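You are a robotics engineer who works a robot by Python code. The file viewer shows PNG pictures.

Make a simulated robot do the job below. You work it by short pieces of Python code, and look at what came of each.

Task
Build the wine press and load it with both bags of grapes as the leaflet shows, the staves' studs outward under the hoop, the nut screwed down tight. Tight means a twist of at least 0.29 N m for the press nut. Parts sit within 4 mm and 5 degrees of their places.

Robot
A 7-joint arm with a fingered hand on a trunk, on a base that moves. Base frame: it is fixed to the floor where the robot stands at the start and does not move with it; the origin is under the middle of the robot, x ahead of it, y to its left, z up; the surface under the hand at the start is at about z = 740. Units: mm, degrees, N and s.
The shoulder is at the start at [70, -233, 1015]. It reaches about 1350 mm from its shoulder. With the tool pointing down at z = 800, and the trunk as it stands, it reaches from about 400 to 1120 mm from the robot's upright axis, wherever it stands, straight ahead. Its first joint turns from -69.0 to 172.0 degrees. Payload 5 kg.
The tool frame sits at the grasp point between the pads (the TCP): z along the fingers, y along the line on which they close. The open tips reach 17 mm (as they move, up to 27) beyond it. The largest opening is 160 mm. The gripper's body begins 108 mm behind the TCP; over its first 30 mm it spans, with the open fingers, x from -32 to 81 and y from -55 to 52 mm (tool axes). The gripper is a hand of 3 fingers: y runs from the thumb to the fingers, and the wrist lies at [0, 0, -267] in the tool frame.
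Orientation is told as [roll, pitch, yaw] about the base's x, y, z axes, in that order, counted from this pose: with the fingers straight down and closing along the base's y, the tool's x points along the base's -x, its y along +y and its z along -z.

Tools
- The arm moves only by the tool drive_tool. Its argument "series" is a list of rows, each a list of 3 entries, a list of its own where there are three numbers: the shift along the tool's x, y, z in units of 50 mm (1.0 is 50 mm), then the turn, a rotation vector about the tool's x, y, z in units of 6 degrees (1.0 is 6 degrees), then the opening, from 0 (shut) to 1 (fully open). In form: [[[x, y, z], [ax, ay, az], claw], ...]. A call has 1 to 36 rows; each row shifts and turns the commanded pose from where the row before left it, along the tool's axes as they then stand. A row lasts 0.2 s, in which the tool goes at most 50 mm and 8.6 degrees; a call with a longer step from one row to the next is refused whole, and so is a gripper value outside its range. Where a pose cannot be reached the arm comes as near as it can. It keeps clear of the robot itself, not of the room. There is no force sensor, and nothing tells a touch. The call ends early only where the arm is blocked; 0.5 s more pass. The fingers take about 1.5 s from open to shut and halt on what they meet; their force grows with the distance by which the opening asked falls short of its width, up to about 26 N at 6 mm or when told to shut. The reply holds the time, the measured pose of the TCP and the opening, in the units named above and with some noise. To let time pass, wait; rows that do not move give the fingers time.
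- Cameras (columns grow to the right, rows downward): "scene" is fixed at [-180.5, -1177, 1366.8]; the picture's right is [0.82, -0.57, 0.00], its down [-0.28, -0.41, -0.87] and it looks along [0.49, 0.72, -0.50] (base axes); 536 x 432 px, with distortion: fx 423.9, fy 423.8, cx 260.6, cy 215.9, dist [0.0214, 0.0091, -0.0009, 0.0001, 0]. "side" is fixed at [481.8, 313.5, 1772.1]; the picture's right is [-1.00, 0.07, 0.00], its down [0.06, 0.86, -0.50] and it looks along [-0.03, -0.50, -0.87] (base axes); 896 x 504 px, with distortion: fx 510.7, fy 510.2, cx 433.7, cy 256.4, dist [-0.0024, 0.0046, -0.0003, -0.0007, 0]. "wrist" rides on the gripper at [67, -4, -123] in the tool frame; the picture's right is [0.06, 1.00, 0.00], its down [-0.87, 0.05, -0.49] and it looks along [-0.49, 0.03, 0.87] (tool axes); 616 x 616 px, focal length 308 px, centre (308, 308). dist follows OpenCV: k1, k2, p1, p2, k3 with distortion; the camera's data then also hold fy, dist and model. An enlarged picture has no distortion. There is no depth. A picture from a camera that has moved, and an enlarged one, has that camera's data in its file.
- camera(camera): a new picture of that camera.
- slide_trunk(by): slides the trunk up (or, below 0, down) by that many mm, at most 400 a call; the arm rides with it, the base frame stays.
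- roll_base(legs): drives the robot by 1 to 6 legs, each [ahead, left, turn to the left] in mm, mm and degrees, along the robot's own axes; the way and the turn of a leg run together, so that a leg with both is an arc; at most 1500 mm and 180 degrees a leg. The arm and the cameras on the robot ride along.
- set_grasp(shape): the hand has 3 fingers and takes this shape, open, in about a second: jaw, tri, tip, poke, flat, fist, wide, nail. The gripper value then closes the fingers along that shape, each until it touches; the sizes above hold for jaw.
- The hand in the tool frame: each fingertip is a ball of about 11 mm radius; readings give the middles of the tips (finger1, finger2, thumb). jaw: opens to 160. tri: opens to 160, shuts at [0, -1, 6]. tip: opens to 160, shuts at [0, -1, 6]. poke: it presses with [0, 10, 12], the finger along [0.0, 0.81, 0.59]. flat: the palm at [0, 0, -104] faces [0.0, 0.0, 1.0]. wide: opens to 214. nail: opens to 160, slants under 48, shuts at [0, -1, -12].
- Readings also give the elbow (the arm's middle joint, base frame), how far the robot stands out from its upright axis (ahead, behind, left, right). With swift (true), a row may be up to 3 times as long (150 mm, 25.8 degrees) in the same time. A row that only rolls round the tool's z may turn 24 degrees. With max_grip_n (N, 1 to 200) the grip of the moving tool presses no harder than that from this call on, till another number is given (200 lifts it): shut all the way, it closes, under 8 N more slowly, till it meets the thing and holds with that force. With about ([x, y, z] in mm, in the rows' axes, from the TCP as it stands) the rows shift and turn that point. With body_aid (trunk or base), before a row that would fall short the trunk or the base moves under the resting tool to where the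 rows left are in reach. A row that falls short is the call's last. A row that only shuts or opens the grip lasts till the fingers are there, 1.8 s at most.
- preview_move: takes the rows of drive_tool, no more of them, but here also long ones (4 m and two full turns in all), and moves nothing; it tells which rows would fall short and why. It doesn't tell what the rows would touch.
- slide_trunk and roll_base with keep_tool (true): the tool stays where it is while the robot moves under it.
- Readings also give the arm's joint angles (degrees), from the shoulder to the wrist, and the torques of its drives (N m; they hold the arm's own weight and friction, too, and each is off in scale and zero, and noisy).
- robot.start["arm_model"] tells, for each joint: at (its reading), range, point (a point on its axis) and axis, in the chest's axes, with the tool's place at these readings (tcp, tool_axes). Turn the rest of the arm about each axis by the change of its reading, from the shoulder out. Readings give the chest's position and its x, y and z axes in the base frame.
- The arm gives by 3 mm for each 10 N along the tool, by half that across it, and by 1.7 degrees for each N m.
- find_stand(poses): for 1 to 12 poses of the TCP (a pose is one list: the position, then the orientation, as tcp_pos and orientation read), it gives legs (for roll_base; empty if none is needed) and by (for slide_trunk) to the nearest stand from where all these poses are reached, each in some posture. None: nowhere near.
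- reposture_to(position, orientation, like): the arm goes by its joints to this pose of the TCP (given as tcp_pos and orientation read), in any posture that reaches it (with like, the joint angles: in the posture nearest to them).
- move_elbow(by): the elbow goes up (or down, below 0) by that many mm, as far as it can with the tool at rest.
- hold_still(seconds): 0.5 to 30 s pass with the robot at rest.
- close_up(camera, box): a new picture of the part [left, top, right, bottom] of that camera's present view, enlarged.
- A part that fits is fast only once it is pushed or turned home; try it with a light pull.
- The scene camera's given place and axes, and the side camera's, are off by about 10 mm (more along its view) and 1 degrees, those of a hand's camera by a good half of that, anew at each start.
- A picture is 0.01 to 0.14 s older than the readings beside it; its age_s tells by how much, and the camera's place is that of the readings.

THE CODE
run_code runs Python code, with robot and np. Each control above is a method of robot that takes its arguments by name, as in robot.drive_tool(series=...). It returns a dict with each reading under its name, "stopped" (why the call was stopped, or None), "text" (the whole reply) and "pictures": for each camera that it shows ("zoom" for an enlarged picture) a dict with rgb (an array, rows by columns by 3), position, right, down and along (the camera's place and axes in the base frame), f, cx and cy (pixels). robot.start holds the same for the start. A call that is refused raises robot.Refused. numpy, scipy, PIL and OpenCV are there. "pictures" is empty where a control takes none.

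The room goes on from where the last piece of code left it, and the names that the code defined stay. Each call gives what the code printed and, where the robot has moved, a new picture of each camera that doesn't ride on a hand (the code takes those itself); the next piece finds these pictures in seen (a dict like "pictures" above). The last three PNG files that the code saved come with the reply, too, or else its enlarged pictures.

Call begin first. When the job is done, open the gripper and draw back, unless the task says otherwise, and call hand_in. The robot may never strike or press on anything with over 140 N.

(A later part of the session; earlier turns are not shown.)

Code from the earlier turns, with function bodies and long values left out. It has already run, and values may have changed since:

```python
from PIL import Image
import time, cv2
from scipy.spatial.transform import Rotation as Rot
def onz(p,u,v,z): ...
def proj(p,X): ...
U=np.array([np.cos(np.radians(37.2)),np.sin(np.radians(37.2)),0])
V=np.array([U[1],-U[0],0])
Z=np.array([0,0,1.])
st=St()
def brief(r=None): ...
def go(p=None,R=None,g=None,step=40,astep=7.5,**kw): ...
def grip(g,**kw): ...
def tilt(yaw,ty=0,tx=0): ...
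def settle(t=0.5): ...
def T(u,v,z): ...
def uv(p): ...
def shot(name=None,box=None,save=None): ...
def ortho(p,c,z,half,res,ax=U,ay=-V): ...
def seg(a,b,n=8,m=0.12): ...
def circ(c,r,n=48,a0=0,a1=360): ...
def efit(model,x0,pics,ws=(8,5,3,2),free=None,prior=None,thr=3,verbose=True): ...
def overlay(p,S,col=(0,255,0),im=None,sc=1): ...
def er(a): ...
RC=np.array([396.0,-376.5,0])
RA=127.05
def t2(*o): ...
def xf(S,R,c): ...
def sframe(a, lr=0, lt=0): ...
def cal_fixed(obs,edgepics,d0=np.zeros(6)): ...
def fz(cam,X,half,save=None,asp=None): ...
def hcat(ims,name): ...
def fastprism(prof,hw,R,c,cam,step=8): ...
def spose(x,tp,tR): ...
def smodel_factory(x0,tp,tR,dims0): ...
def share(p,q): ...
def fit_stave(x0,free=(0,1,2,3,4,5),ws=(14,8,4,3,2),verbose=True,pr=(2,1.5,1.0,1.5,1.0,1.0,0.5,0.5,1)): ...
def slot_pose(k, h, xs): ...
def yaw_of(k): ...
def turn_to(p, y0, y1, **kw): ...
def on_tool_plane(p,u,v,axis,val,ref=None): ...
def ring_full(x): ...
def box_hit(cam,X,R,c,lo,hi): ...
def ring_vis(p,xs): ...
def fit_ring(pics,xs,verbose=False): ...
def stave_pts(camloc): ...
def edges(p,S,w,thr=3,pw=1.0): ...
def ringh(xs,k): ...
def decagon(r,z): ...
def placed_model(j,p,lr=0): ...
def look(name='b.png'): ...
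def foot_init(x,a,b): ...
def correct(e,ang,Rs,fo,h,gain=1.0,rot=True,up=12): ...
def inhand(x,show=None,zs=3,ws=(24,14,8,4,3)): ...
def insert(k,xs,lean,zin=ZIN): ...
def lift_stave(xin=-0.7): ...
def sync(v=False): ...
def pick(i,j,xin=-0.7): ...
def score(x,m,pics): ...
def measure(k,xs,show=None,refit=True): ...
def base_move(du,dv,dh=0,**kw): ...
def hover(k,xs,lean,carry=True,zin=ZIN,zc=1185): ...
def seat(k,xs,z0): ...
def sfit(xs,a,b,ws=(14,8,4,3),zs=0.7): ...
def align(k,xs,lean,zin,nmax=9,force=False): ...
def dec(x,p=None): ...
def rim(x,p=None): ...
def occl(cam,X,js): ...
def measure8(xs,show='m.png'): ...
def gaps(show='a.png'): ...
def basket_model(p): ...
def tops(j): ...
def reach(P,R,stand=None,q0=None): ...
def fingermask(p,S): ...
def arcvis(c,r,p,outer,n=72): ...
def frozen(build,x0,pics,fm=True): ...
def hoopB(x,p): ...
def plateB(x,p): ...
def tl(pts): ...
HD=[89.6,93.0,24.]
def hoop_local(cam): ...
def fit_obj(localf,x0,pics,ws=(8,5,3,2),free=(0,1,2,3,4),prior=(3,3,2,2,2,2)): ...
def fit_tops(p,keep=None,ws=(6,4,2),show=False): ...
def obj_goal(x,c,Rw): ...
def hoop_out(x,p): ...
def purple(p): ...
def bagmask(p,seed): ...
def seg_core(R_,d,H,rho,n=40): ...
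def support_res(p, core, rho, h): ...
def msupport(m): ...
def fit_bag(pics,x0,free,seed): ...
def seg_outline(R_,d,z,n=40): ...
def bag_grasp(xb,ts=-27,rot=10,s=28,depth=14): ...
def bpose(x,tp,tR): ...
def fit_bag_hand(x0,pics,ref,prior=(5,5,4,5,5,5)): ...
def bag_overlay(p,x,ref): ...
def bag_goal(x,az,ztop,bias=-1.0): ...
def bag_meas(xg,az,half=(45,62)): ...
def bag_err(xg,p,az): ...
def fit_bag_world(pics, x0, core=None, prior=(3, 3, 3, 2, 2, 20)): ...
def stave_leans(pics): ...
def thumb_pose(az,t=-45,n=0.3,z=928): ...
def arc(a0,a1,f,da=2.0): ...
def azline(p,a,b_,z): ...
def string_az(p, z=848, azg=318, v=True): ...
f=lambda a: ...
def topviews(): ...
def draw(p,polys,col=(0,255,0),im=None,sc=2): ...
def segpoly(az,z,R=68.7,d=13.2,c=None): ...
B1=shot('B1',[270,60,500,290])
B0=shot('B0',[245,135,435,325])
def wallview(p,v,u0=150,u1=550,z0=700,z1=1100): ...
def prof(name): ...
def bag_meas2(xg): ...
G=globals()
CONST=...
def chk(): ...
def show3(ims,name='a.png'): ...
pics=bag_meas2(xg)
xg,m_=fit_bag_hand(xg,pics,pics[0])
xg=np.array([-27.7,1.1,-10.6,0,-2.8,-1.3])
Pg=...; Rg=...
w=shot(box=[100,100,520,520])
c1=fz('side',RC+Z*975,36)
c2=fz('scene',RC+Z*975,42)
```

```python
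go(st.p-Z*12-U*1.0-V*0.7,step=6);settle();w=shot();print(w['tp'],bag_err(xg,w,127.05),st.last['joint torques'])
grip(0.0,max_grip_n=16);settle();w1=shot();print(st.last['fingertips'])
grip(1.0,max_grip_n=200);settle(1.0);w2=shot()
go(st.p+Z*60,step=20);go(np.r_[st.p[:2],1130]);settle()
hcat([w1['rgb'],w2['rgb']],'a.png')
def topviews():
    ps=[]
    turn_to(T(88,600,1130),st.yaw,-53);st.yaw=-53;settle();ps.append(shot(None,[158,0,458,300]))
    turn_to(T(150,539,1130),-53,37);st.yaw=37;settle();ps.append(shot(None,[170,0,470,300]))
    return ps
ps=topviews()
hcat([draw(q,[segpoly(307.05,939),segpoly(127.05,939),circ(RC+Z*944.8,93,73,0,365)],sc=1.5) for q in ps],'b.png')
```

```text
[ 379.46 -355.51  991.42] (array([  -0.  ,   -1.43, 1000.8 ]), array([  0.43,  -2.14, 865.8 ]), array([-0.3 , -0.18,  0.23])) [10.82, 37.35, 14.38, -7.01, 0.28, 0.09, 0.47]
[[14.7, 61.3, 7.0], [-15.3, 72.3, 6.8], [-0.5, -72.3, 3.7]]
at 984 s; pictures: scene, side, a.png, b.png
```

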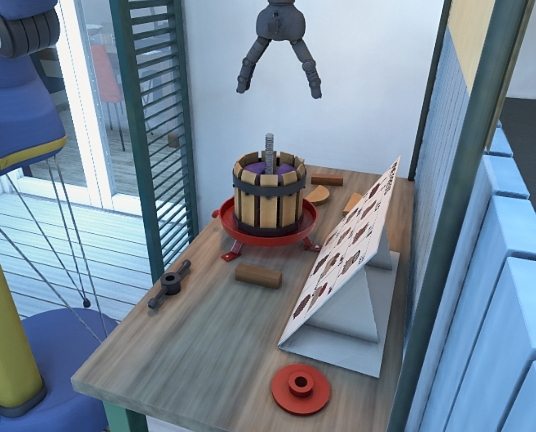

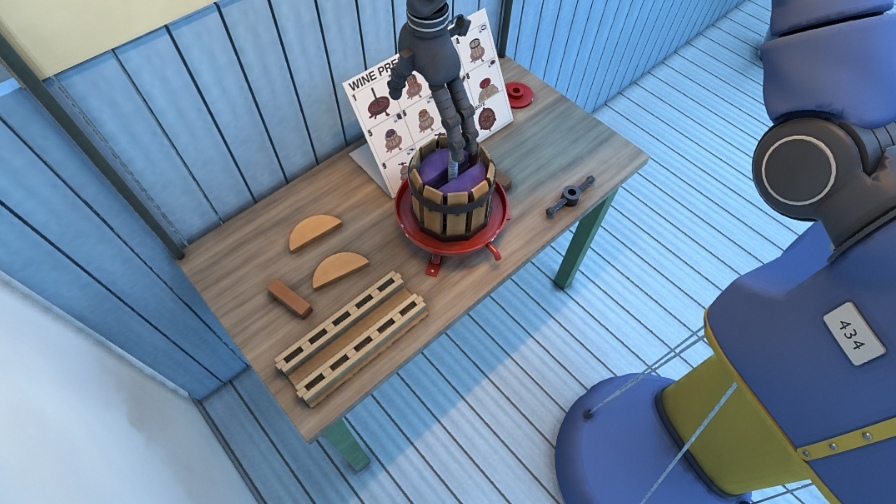

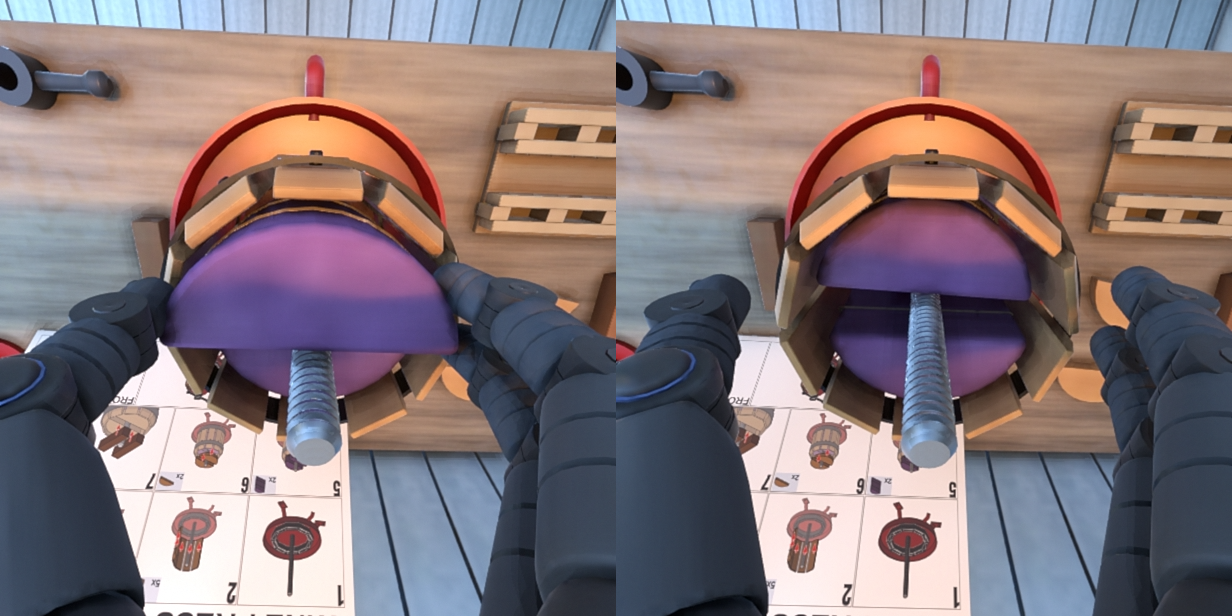

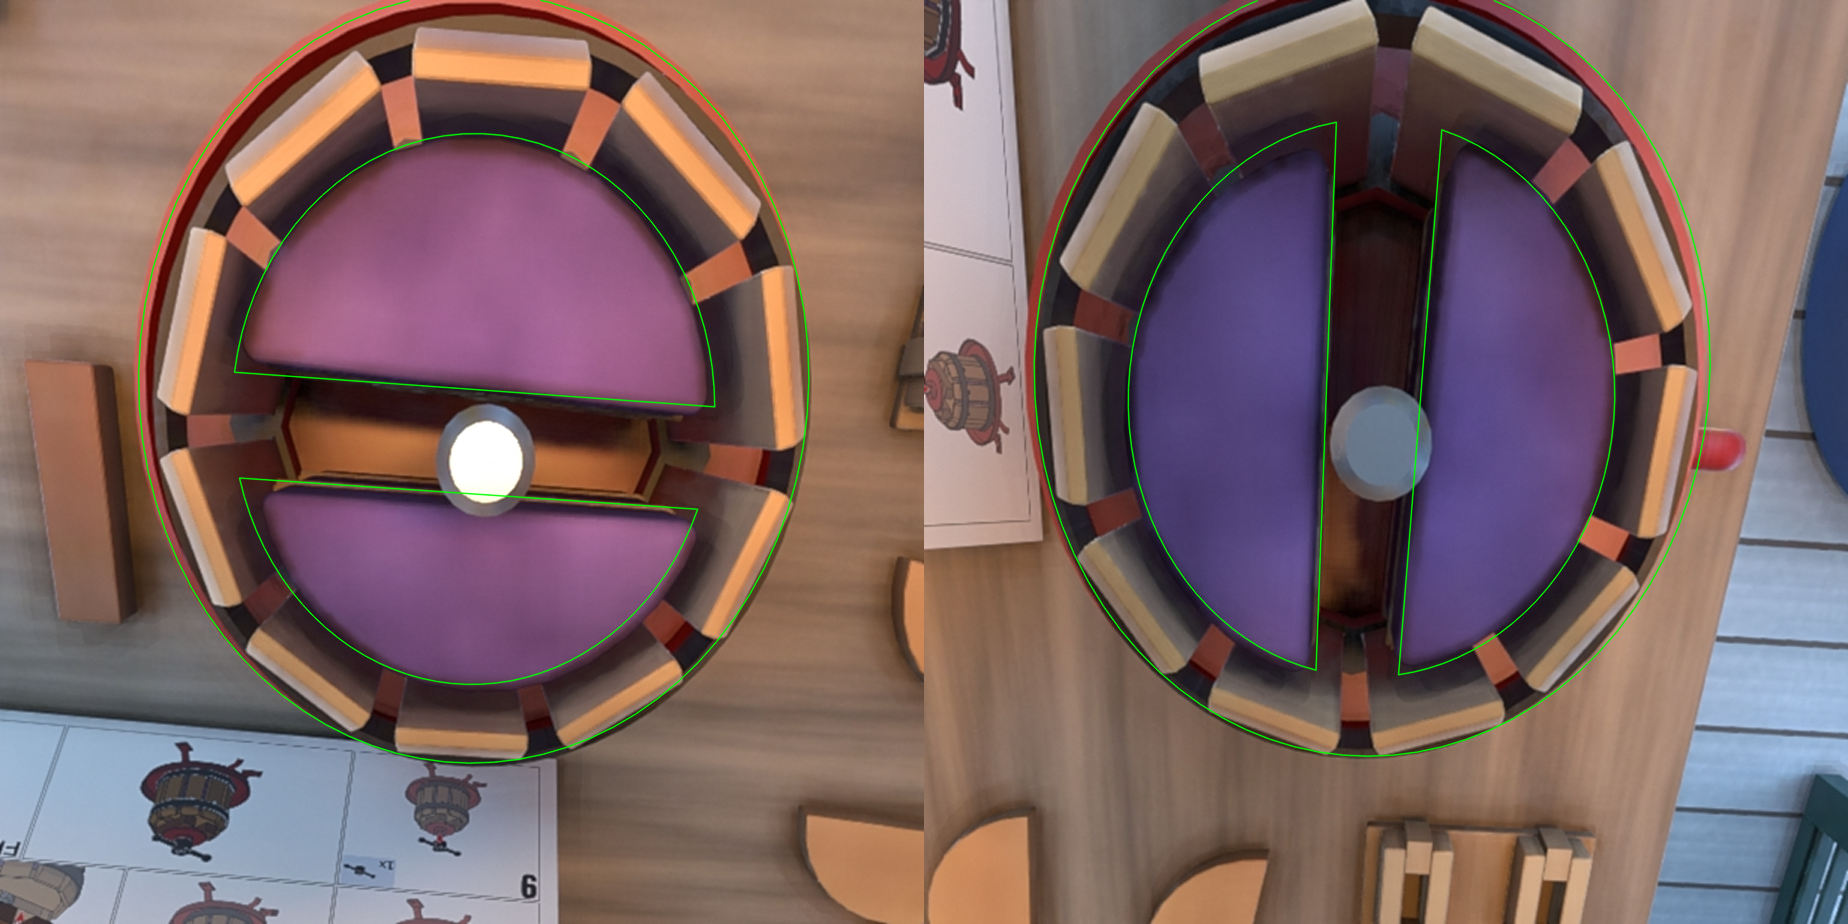

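```python
print(HD)
def hoop_pos(ps,r=None):
    r=r or 91.0
    m=lambda x,p:circ([RC[0]+x[0],RC[1]+x[1],944.8],x[2],90)
    x=efit(m,[*(2*V)[:2],r],ps,ws=(8,5,3,2),prior=[5,5,1]);print('hoop offset uv',uv(np.r_[x[:2],0]),x[2]);return x
xh=hoop_pos(ps);stave_leans(ps)
hcat([overlay(q,circ([RC[0]+xh[0],RC[1]+xh[1],944.8],xh[2],90),sc=1.5) for q in ps],'a.png')
go(T(330,560,1130),tilt(37));go(T(420,680,960),tilt(37));settle();sync();b0=shot('b0')
turn_to(T(370,730,960),37,-53);st.yaw=-53;settle();b1=shot('b1')
hcat([b0['rgb'],b1['rgb']],'b.png')
```

```text
[89.6, 93.0, 24.0]
fit [ 1.34 -1.38 91.22] n 139 med 0.92
hoop offset uv [0.23 1.91 0.  ] 91.21628498329275
[[ 1.09  0.77 -0.09 -0.57 -0.86 -0.83 -0.01  0.14  0.89  1.26]
 [ 2.25  2.79  2.3  -1.57 -0.59  0.69  1.88  2.75  1.72 -1.13]]
at 992 s; pictures: scene, side, a.png, b.png
```

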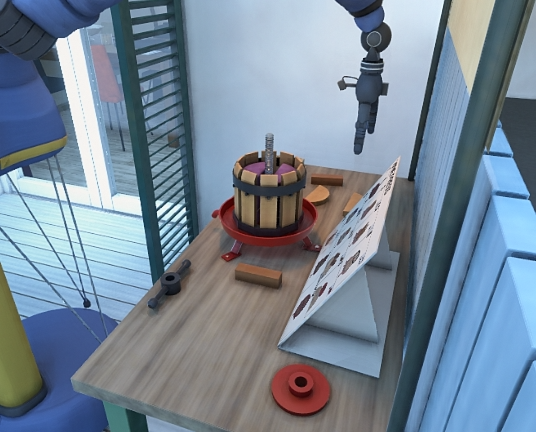

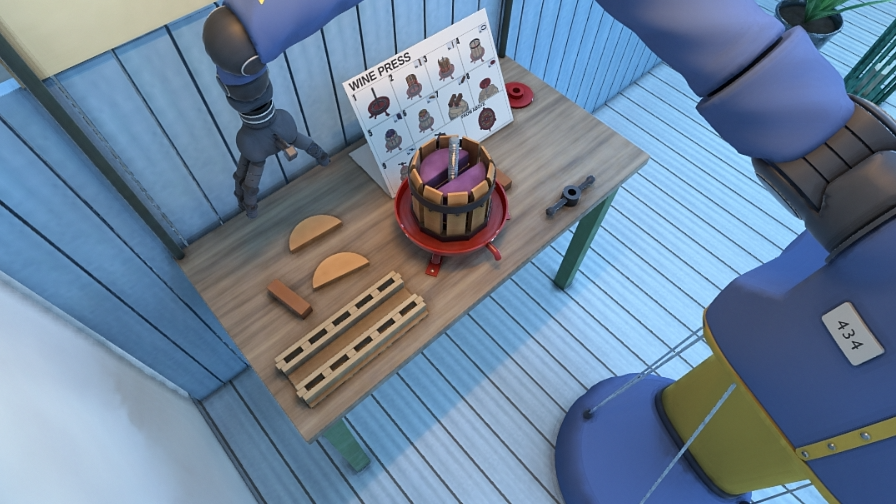

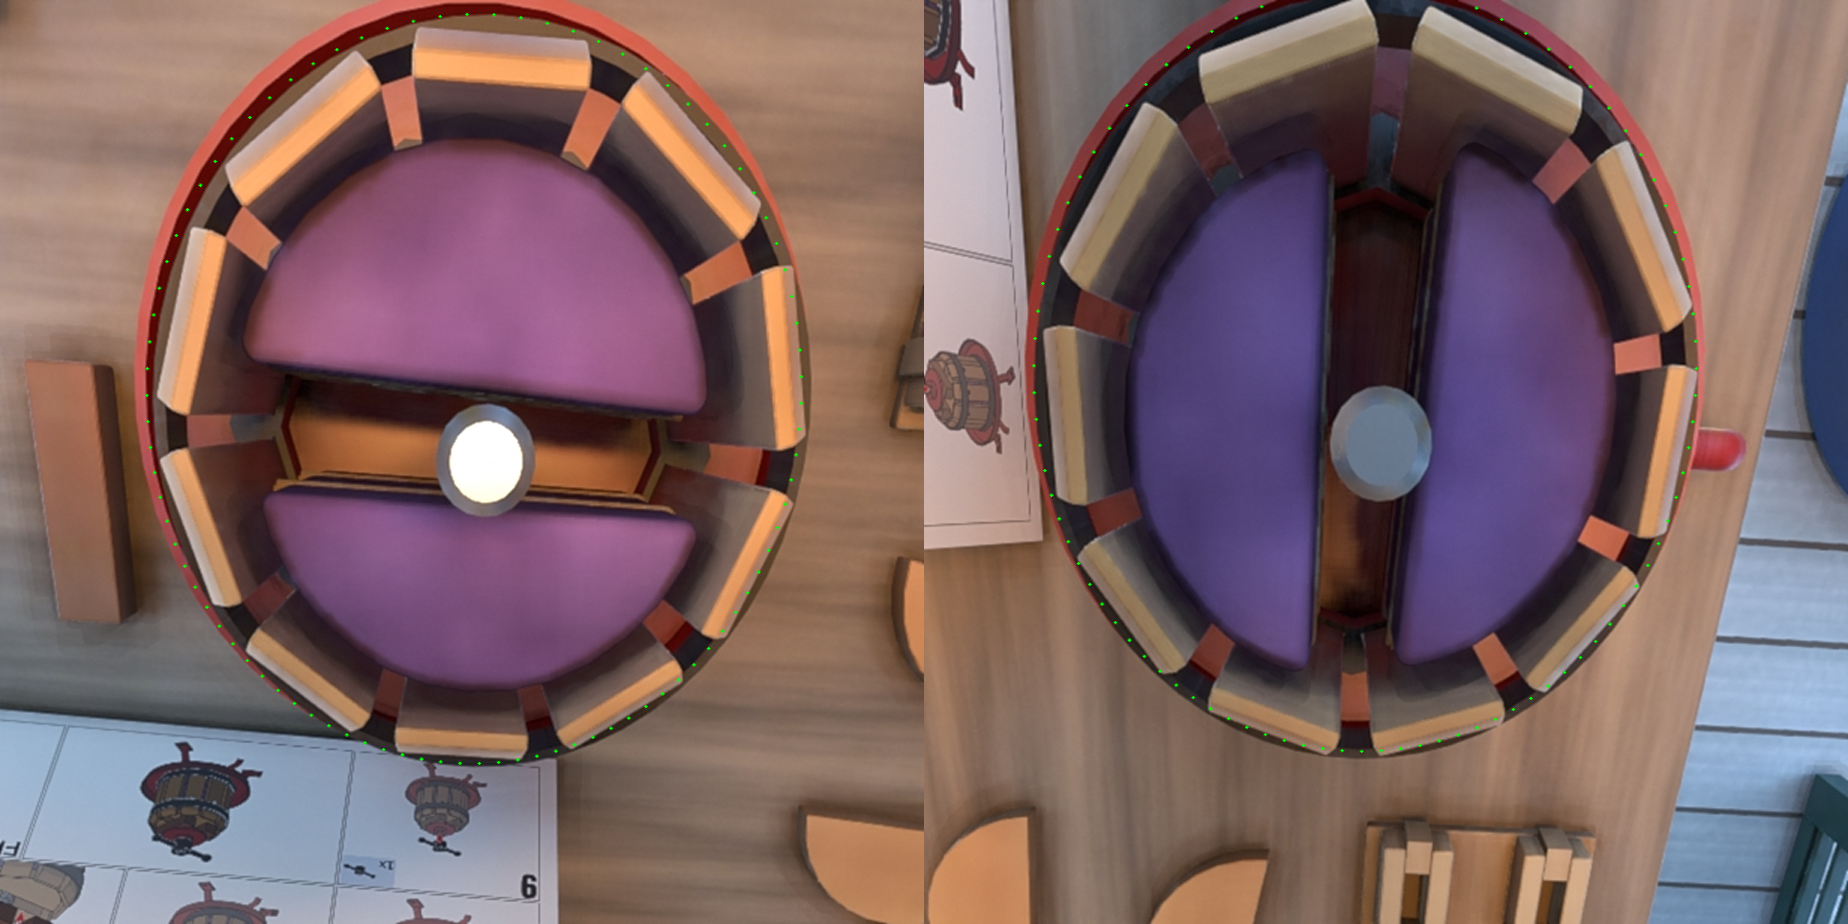

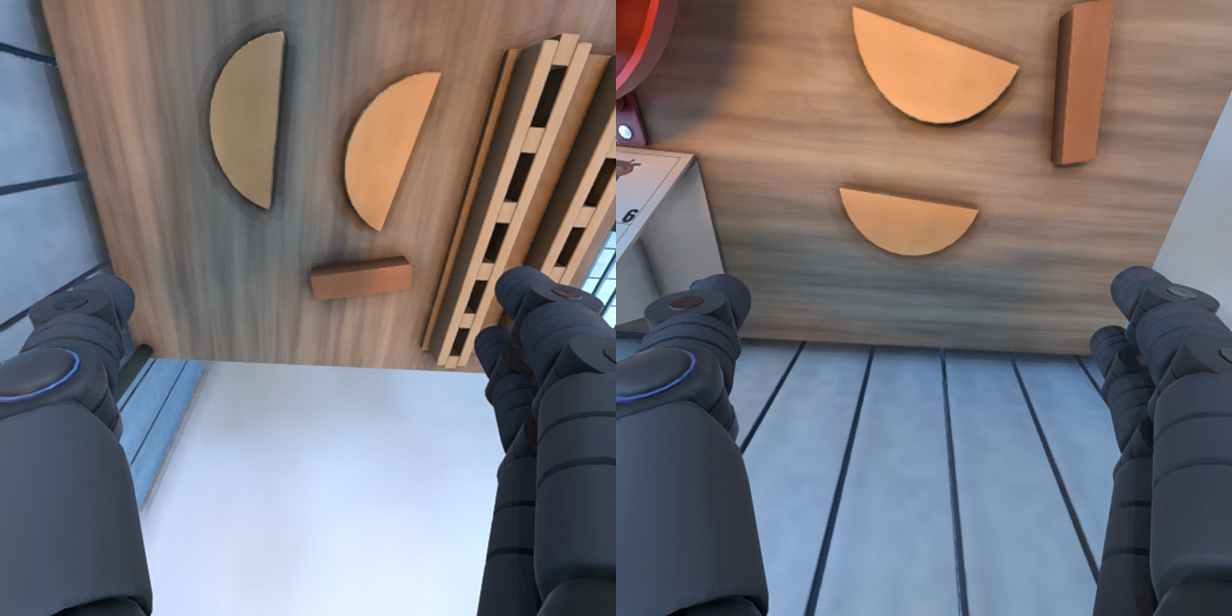

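```python
def board_model(x,p=None):
    return xf(seg_outline(x[4],x[5],0),sframe(x[3]),x[:3])
def binit(p,c1,c2,z=755):
    a=onz(p,*c1,z);b=onz(p,*c2,z);t=(b-a)/np.linalg.norm(b-a);n=np.array([t[1],-t[0],0]);n*=np.sign(n@V)
    print('chord',np.linalg.norm(b-a));return np.r_[(a+b)/2-n*13.2,np.degrees(np.arctan2(n[1],n[0]))%360,68.7,13.2]
XB1=binit(b1,(839-616,187),(978-616,209));XB2=binit(b1,(853-616,7),(1019-616,66))
bp=[b0,b1,B0,B1]
XB1=efit(board_model,XB1,bp,ws=(6,4,2,1.5));XB2=efit(board_model,XB2,bp,ws=(6,4,2,1.5));print(uv(XB1[:3]),uv(XB2[:3]))
zs=fz('side',T(370,660,750),42)
z1=shot(None,[200,170,390,290-0])
Image.fromarray(overlay(zs,np.vstack([board_model(XB1),board_model(XB2)]))).save('a.png')
hcat([overlay(q,np.vstack([board_model(XB1),board_model(XB2)])) for q in (b0,B0,B1)],'b.png')
```

```text
chord 139.3689372312595
chord 138.41361122750456
fit [ 708.76 -347.51  761.61  301.96   69.29   11.68] n 252 med 0.33
fit [ 649.61 -237.77  760.05  295.46   69.68   11.73] n 264 med 0.26
[354.44 705.32 761.61] [373.68 582.15 760.05]
at 992 s; pictures: a.png, b.png
```

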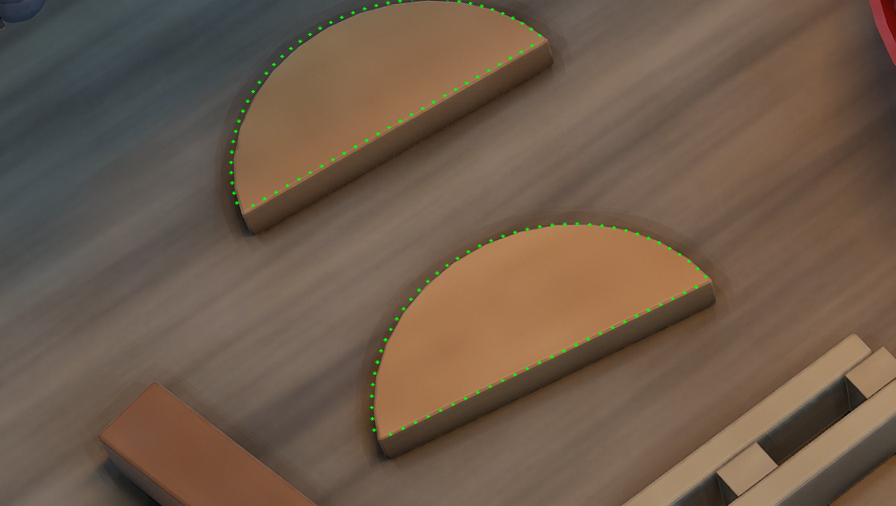

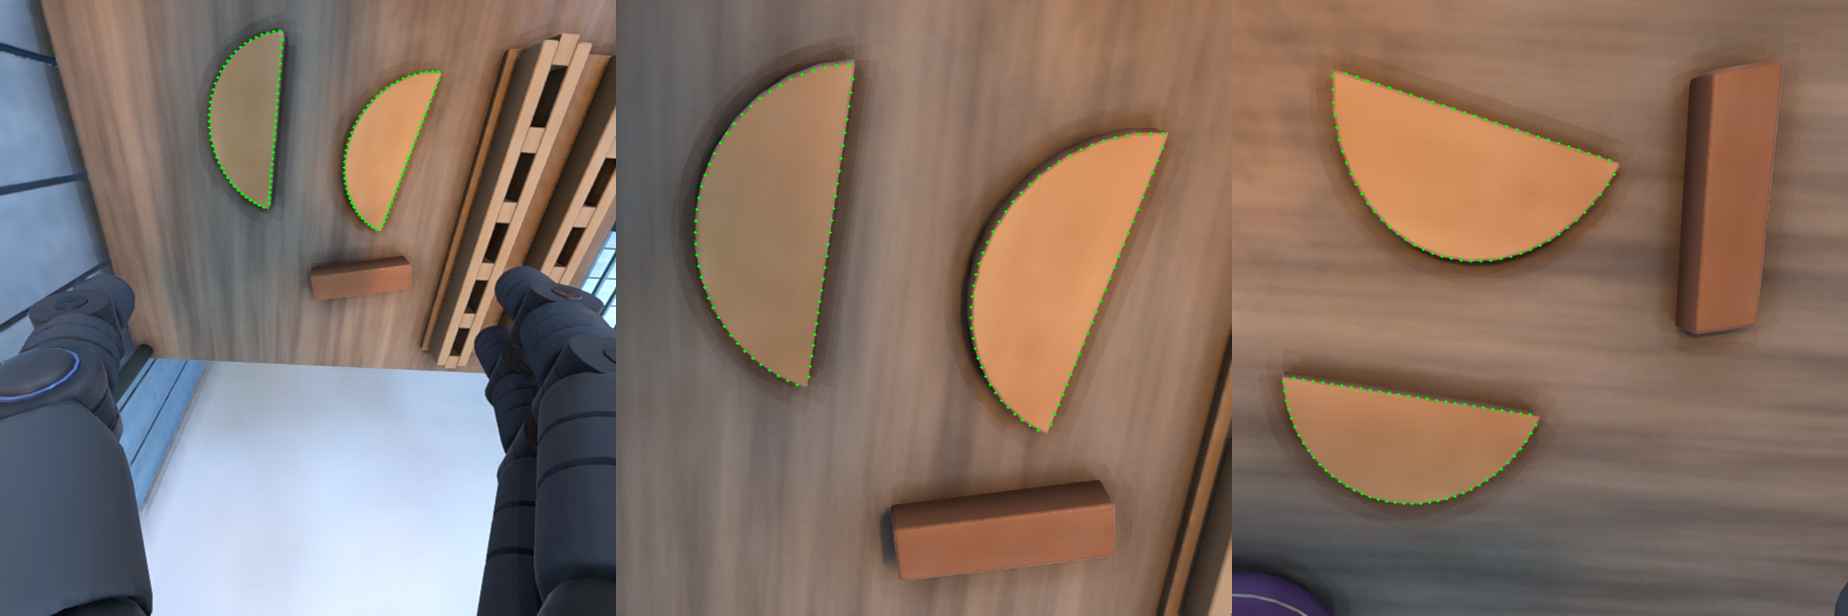

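```python
def board_both(x,p):
    # x: c1(2),az1,c2(2),az2,ztop,R,d,thick, side shift(2)
    S=[]
    sh=np.r_[x[10:12],0] if p is zs else 0
    for c,az in ((x[0:2],x[2]),(x[3:5],x[5])):
        h=np.sqrt(x[7]**2-x[8]**2);L=seg_outline(x[7],x[8],0)
        if p is zs: L=np.vstack([L,seg([-h,x[8],-x[9]],[h,x[8],-x[9]],26,0.04)])
        S.append(xf(L,sframe(az),np.r_[c,x[6]]+sh))
    return np.vstack(S)
xx=efit(board_both,[*XB1[:2],XB1[3],*XB2[:2],XB2[3],759,70,12,16,0,0],bp+[zs],ws=(6,4,2,1.5))
zs2=fz('side',T(370,600,750),16)
print(onz(zs,246,215,759),[ (z,np.round(proj(zs,onz(zs,380,439,758)-Z*z)[0])) for z in (12,14,16,18,20)])
Image.fromarray(overlay(zs,board_both(xx,zs))).save('a.png')
def boxm(x,p):
    # cx,cy,ztop,az(long axis),L,W,H
    Rb=sframe(x[3]);w,l,h=x[5]/2,x[4]/2,x[6];cam=(p['position']-x[:3])@Rb
    C=[np.array(c) for c in ([-w,-l,0],[w,-l,0],[w,l,0],[-w,l,0])];S=[seg(C[i],C[(i+1)%4],6 if i%2==0 else 16) for i in range(4)]
    vis=[BV[id(p)][i] for i in range(4)]
    for i in range(4):
        if vis[i]: S.append(seg(C[i]-Z*h,C[(i+1)%4]-Z*h,6 if i%2==0 else 16))
    return xf(np.vstack(S),Rb,x[:3])
BV={}
def fit_box(x0,pics,**kw):
    x0=np.array(x0,float)
    for p in pics:
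        cam=(p['position']-x0[:3])@sframe(x0[3]);BV[id(p)]=[cam[1]<-x0[4]/2-30,cam[0]>x0[5]/2+30,cam[1]>x0[4]/2+30,cam[0]<-x0[5]/2-30]
    return efit(boxm,x0,pics,**kw)
a_=onz(B1,1708-1232,72,770);b_=onz(B1,1781-1232,61,770);c_2=onz(B1,1755-1232,324,770);d_2=onz(B1,1693-1232,333,770);print([uv(q) for q in (a_,b_,c_2,d_2)])
cen=(a_+b_+c_2+d_2)/4;dv=c_2+d_2-a_-b_
XK=fit_box([*cen,np.degrees(np.arctan2(dv[1],dv[0]))%360,106,28,29],[b0,B0,B1,b1],ws=(5,3,2,1.5));print(uv(XK[:3]))
hcat([overlay(q,boxm(XK,q)) for q in (b0,B0,B1)],'b.png')
```

```text
fit [ 708.62 -347.38  301.89  649.57 -237.76  295.38  760.61   69.7    11.92   17.6    -1.26    0.74] n 696 med 0.26
[ 771.2  -321.39  759.  ] [(12, array([386., 453.])), (14, array([387., 456.])), (16, array([389., 458.])), (18, array([390., 460.])), (20, array([391., 463.]))]
[array([466.02, 572.61, 770.  ]), array([496.32, 567.  , 770.  ]), array([517.37, 671.4 , 770.  ]), array([487.98, 677.23, 770.  ])]
fit [ 768.44 -197.07  770.32  318.23  107.8    29.49   28.05] n 226 med 0.24
[492.93 621.57 770.32]
at 992 s; pictures: a.png, b.png
```

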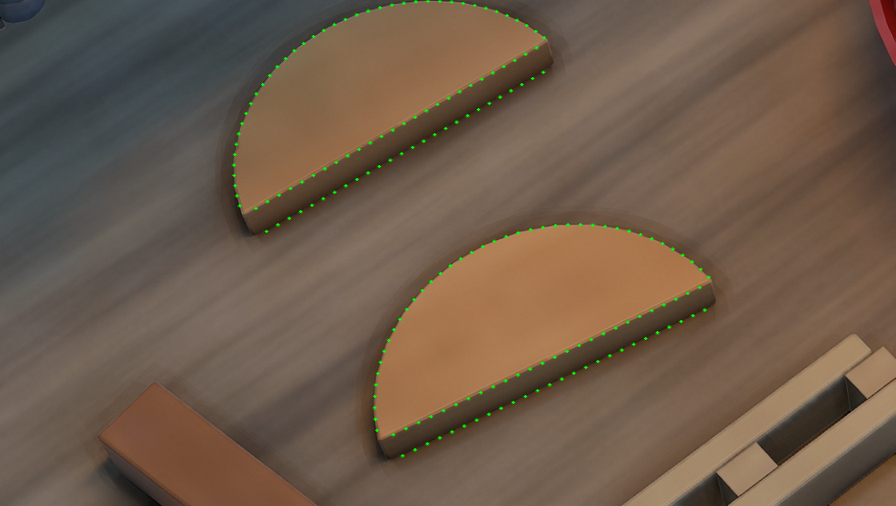

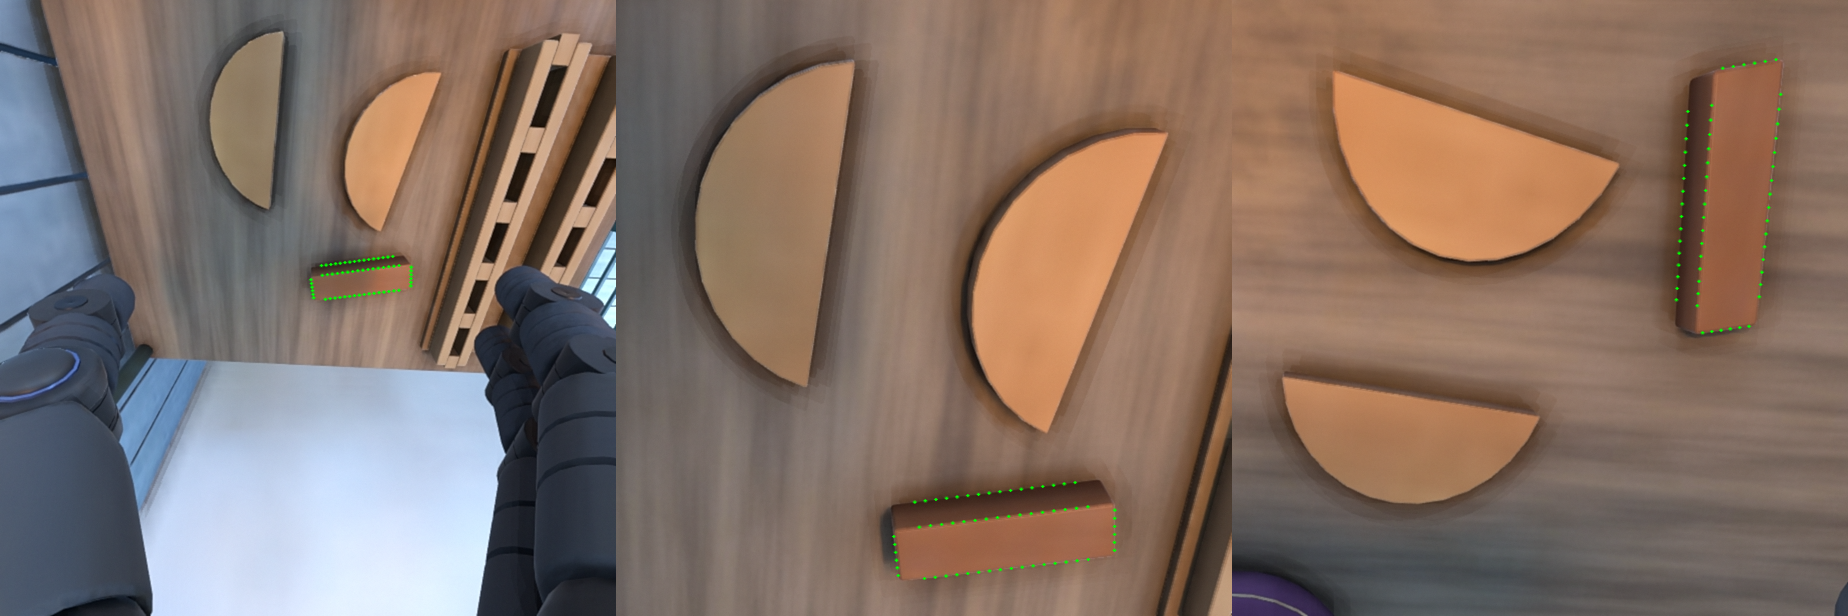

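```python
def orthov(p,z,half=100,res=0.22,polys=(),c=None):
    c=RC if c is None else c
    im=ortho(p,c,z,half,res).copy();n=im.shape[0]
    for P in polys:
        d=np.array(P)[:,:3]-c;q=np.c_[d@U/res+(n-1)/2,d@V/res+(n-1)/2]
        cv2.polylines(im,[np.round(q*16).astype(np.int32)],False,(0,255,0),1,cv2.LINE_AA,4)
    return im
def stavepolys(z=968.8):
    return [np.array([[-20,74,0],[20,74,0],[20,78.7,0],[-20,78.7,0],[-20,74,0]])@sframe(RA+36*j).T+RC+Z*z for j in range(10)]
hcat([orthov(q,968.8,polys=stavepolys()) for q in ps],'a.png')
hcat([orthov(q,944.8,polys=[circ(RC,93,73,0,365)]) for q in ps],'b.png')
```

```text
at 992 s; pictures: a.png, b.png
```

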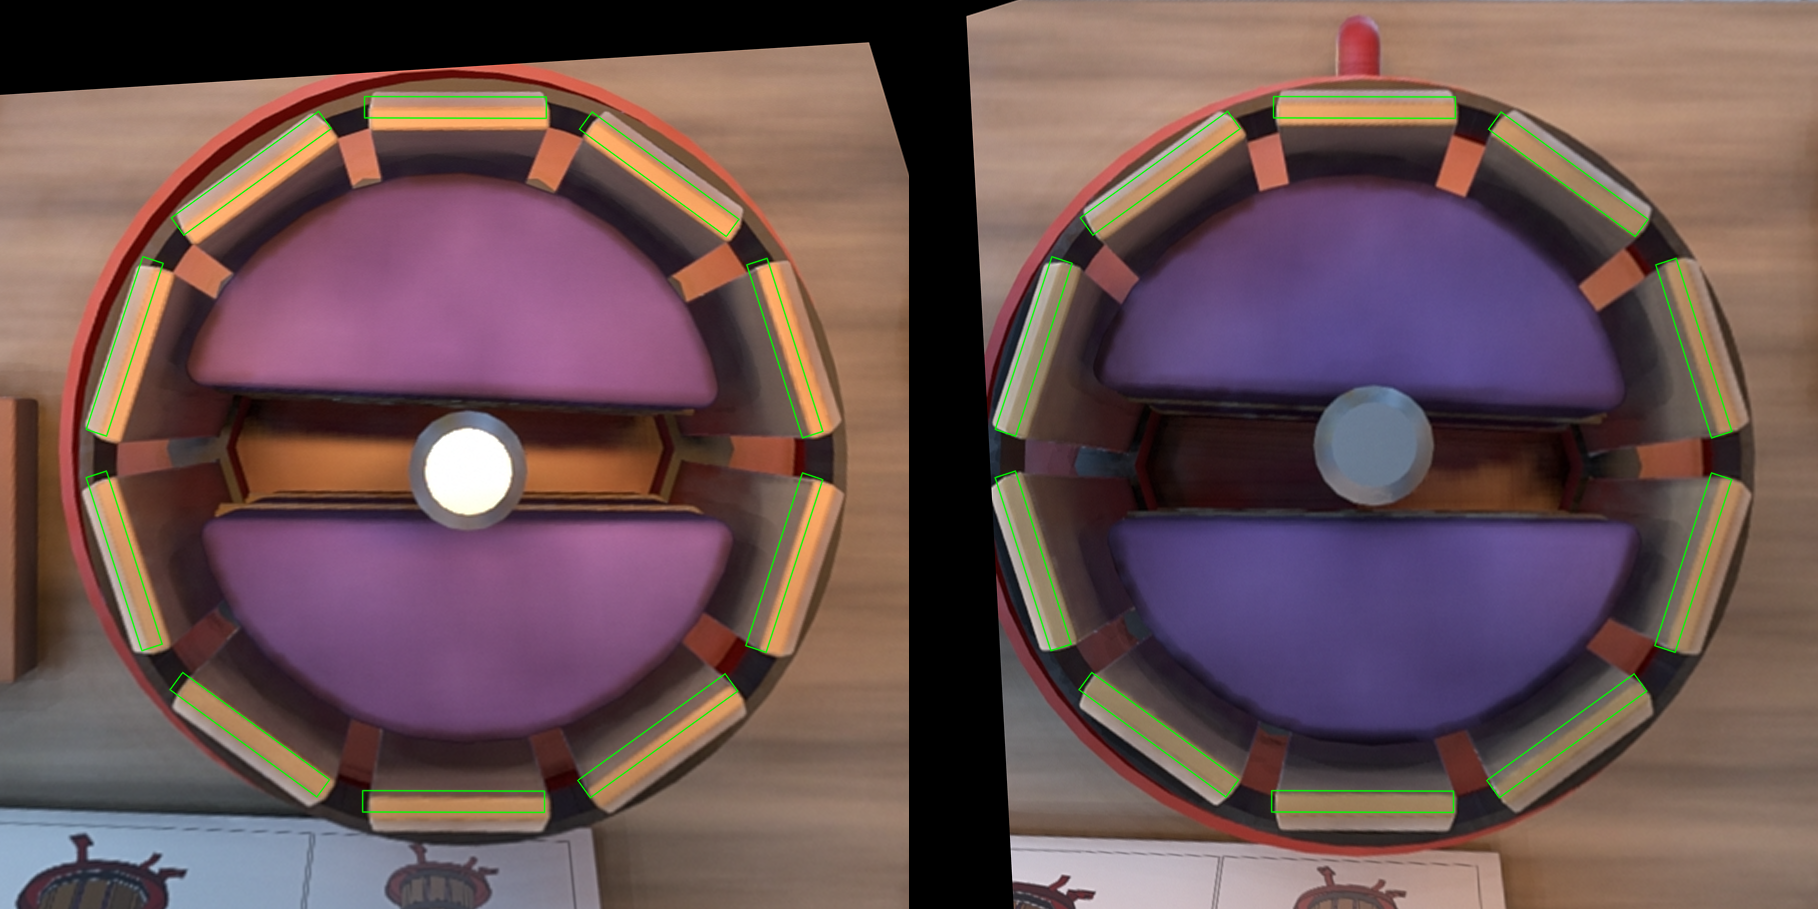

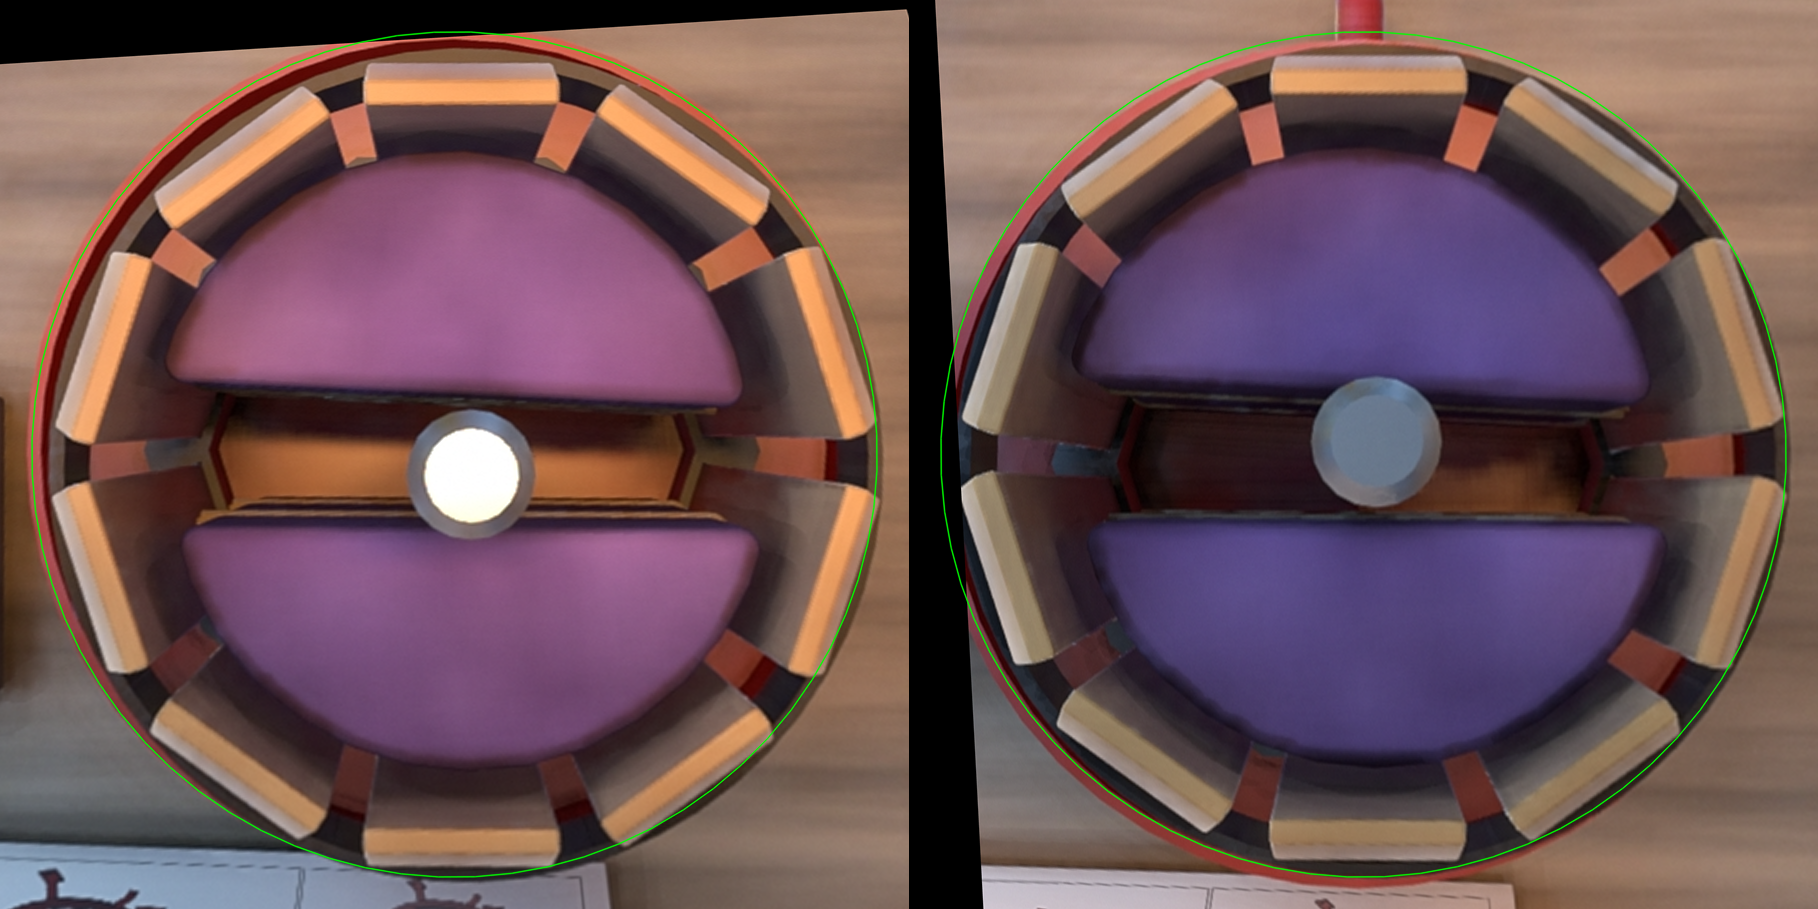

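```python
chk()
go(T(300,600,1100),tilt(-40),g=0.0);st.yaw=-40
def stave_push(j,over=0.5,z=972,back=5):
    az=RA+36*j;yaw=(az-180+120)%360-120;R=tilt(yaw)
    P=lambda r,zz:RC+er(az)*(r-26)-R[:,1]*11+Z*zz
    turn_to(P(74-back,1075),st.yaw,yaw) if st.p[2]>1060 else go(P(74-back,st.p[2]),R)
    st.yaw=yaw;go(P(74-back,1000),step=25);sync();go(P(74-back,z),R,step=10);settle();w0=shot()
    e=(w0['tp']-P(74-back,z))@er(az)
    go(st.p+er(az)*(back+over-e),step=2);settle();w1=shot()
    print(j,'e',round(e,2),'end',((w1['tp']-P(74,z))@er(az)).round(2),w1['tp'][2],st.last['fingertips'][0])
    go(st.p-er(az)*back,step=3);go(st.p+Z*28,step=15);return w0,w1
w0,w1=stave_push(1)
hcat([w0['rgb'],w1['rgb']],'a.png')
hcat([orthov(q,968.8,polys=stavepolys()) for q in (w0,w1)],'b.png')
```

```text
1 e 0.35 end 0.34 971.9907565989082 [14.6, 2.5, 4.5]
at 1003 s; pictures: scene, side, a.png, b.png
```

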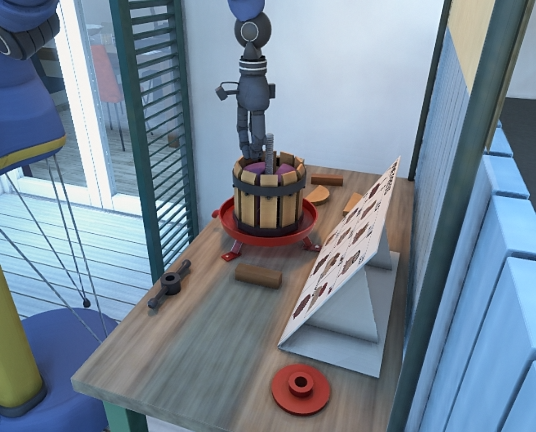

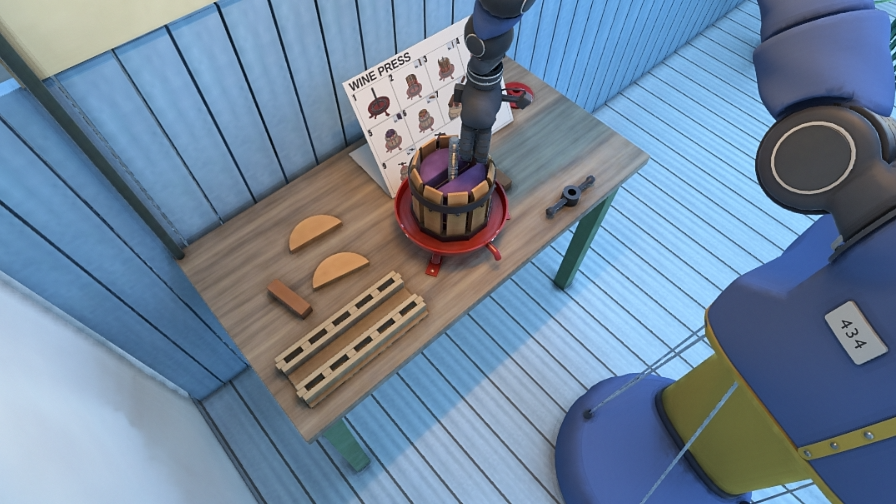

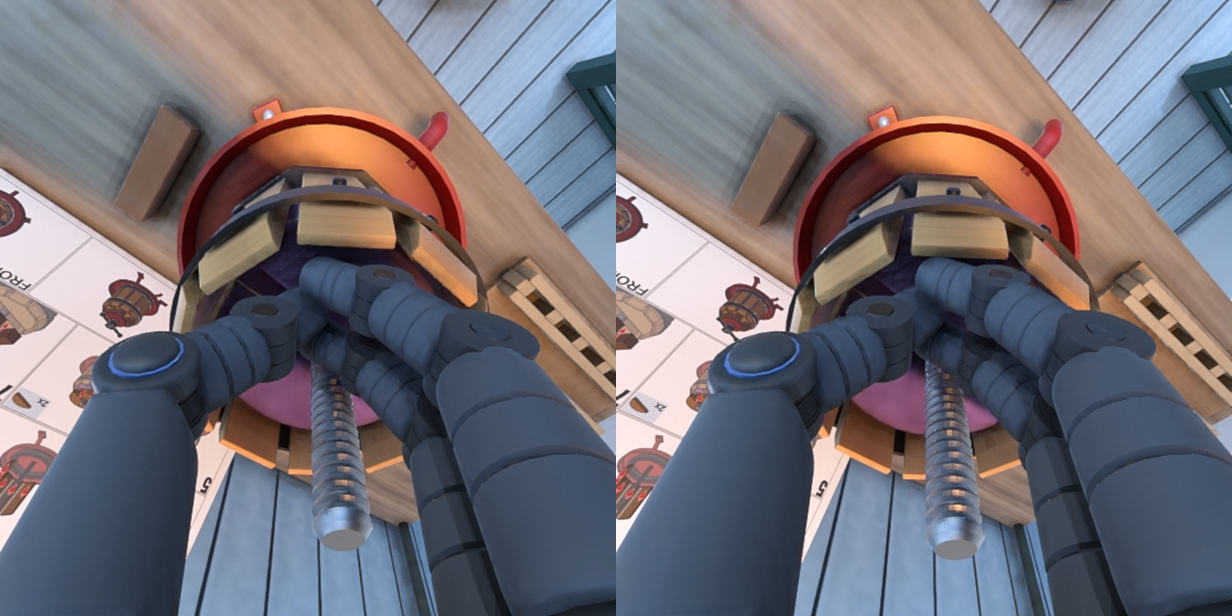

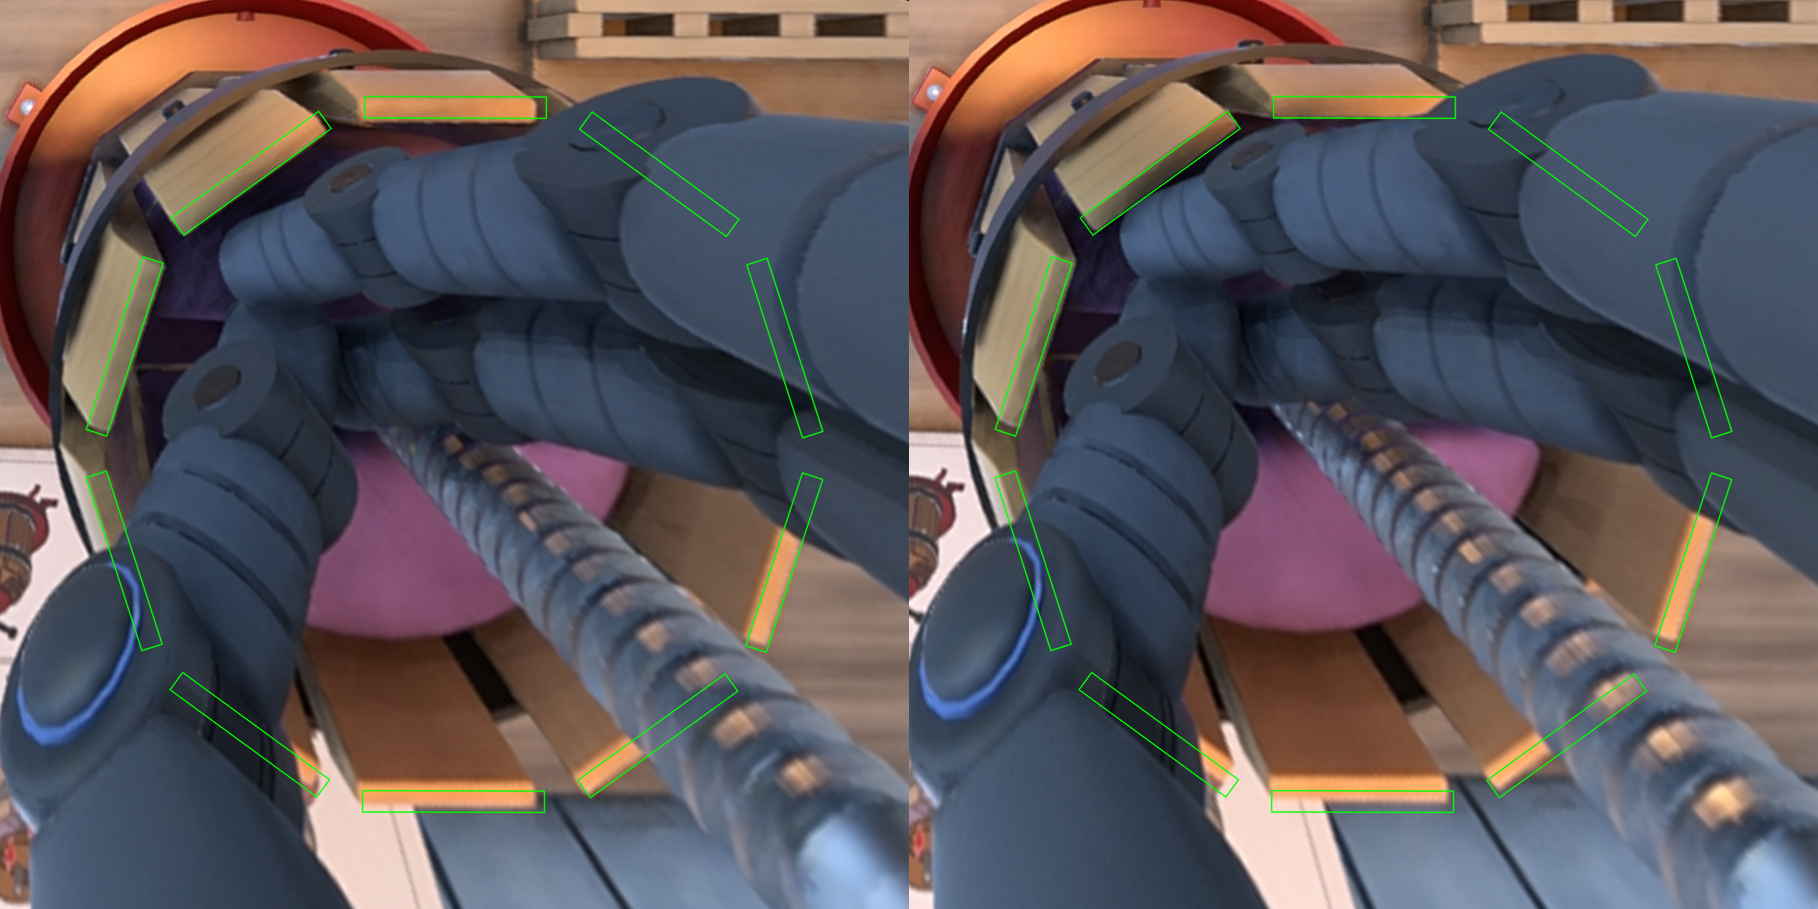

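```python
def spin_top(pics,z=1037.,r=7.3,free=(0,1,3),v=True):
    m=lambda x,p:circ([RC[0]+x[0],RC[1]+x[1],x[2]],x[3],40)
    x=efit(m,[0,0,z,r],pics,ws=(12,8,4,2),free=list(free),verbose=False)
    if v: print('spindle top uv',uv(np.r_[x[:2],0])[:2].round(2),x[2:].round(2))
    return x
ims=[]
for q in (ps[0],ps[1],w0,w1):
    ims.append(orthov(q,1037,half=16,res=0.08,polys=[circ(RC,7.3,37,0,370),circ(RC,10,37,0,370)]))
hcat(ims,'a.png')
go(np.r_[st.p[:2],1130],g=1.0) if False else go(np.r_[st.p[:2],1130])
grip(1.0)
ps=topviews()
ims=[orthov(q,1037,half=16,res=0.08,polys=[circ(RC,7.3,37,0,370),circ(RC,10,37,0,370)]) for q in ps]
ims+=[orthov(q,829.5,half=85,res=0.25,polys=[circ(RC,70.2/np.cos(np.pi/10),11,RA+18,RA+18+396)]) for q in ps]
hcat(ims[2:]+[np.vstack(ims[:2])],'b.png')
hcat([orthov(q,944.8,polys=[circ(RC,92,73,0,365)]) for q in ps],'c.png')
```

```text
at 1014 s; pictures: scene, side, a.png, b.png, c.png
```

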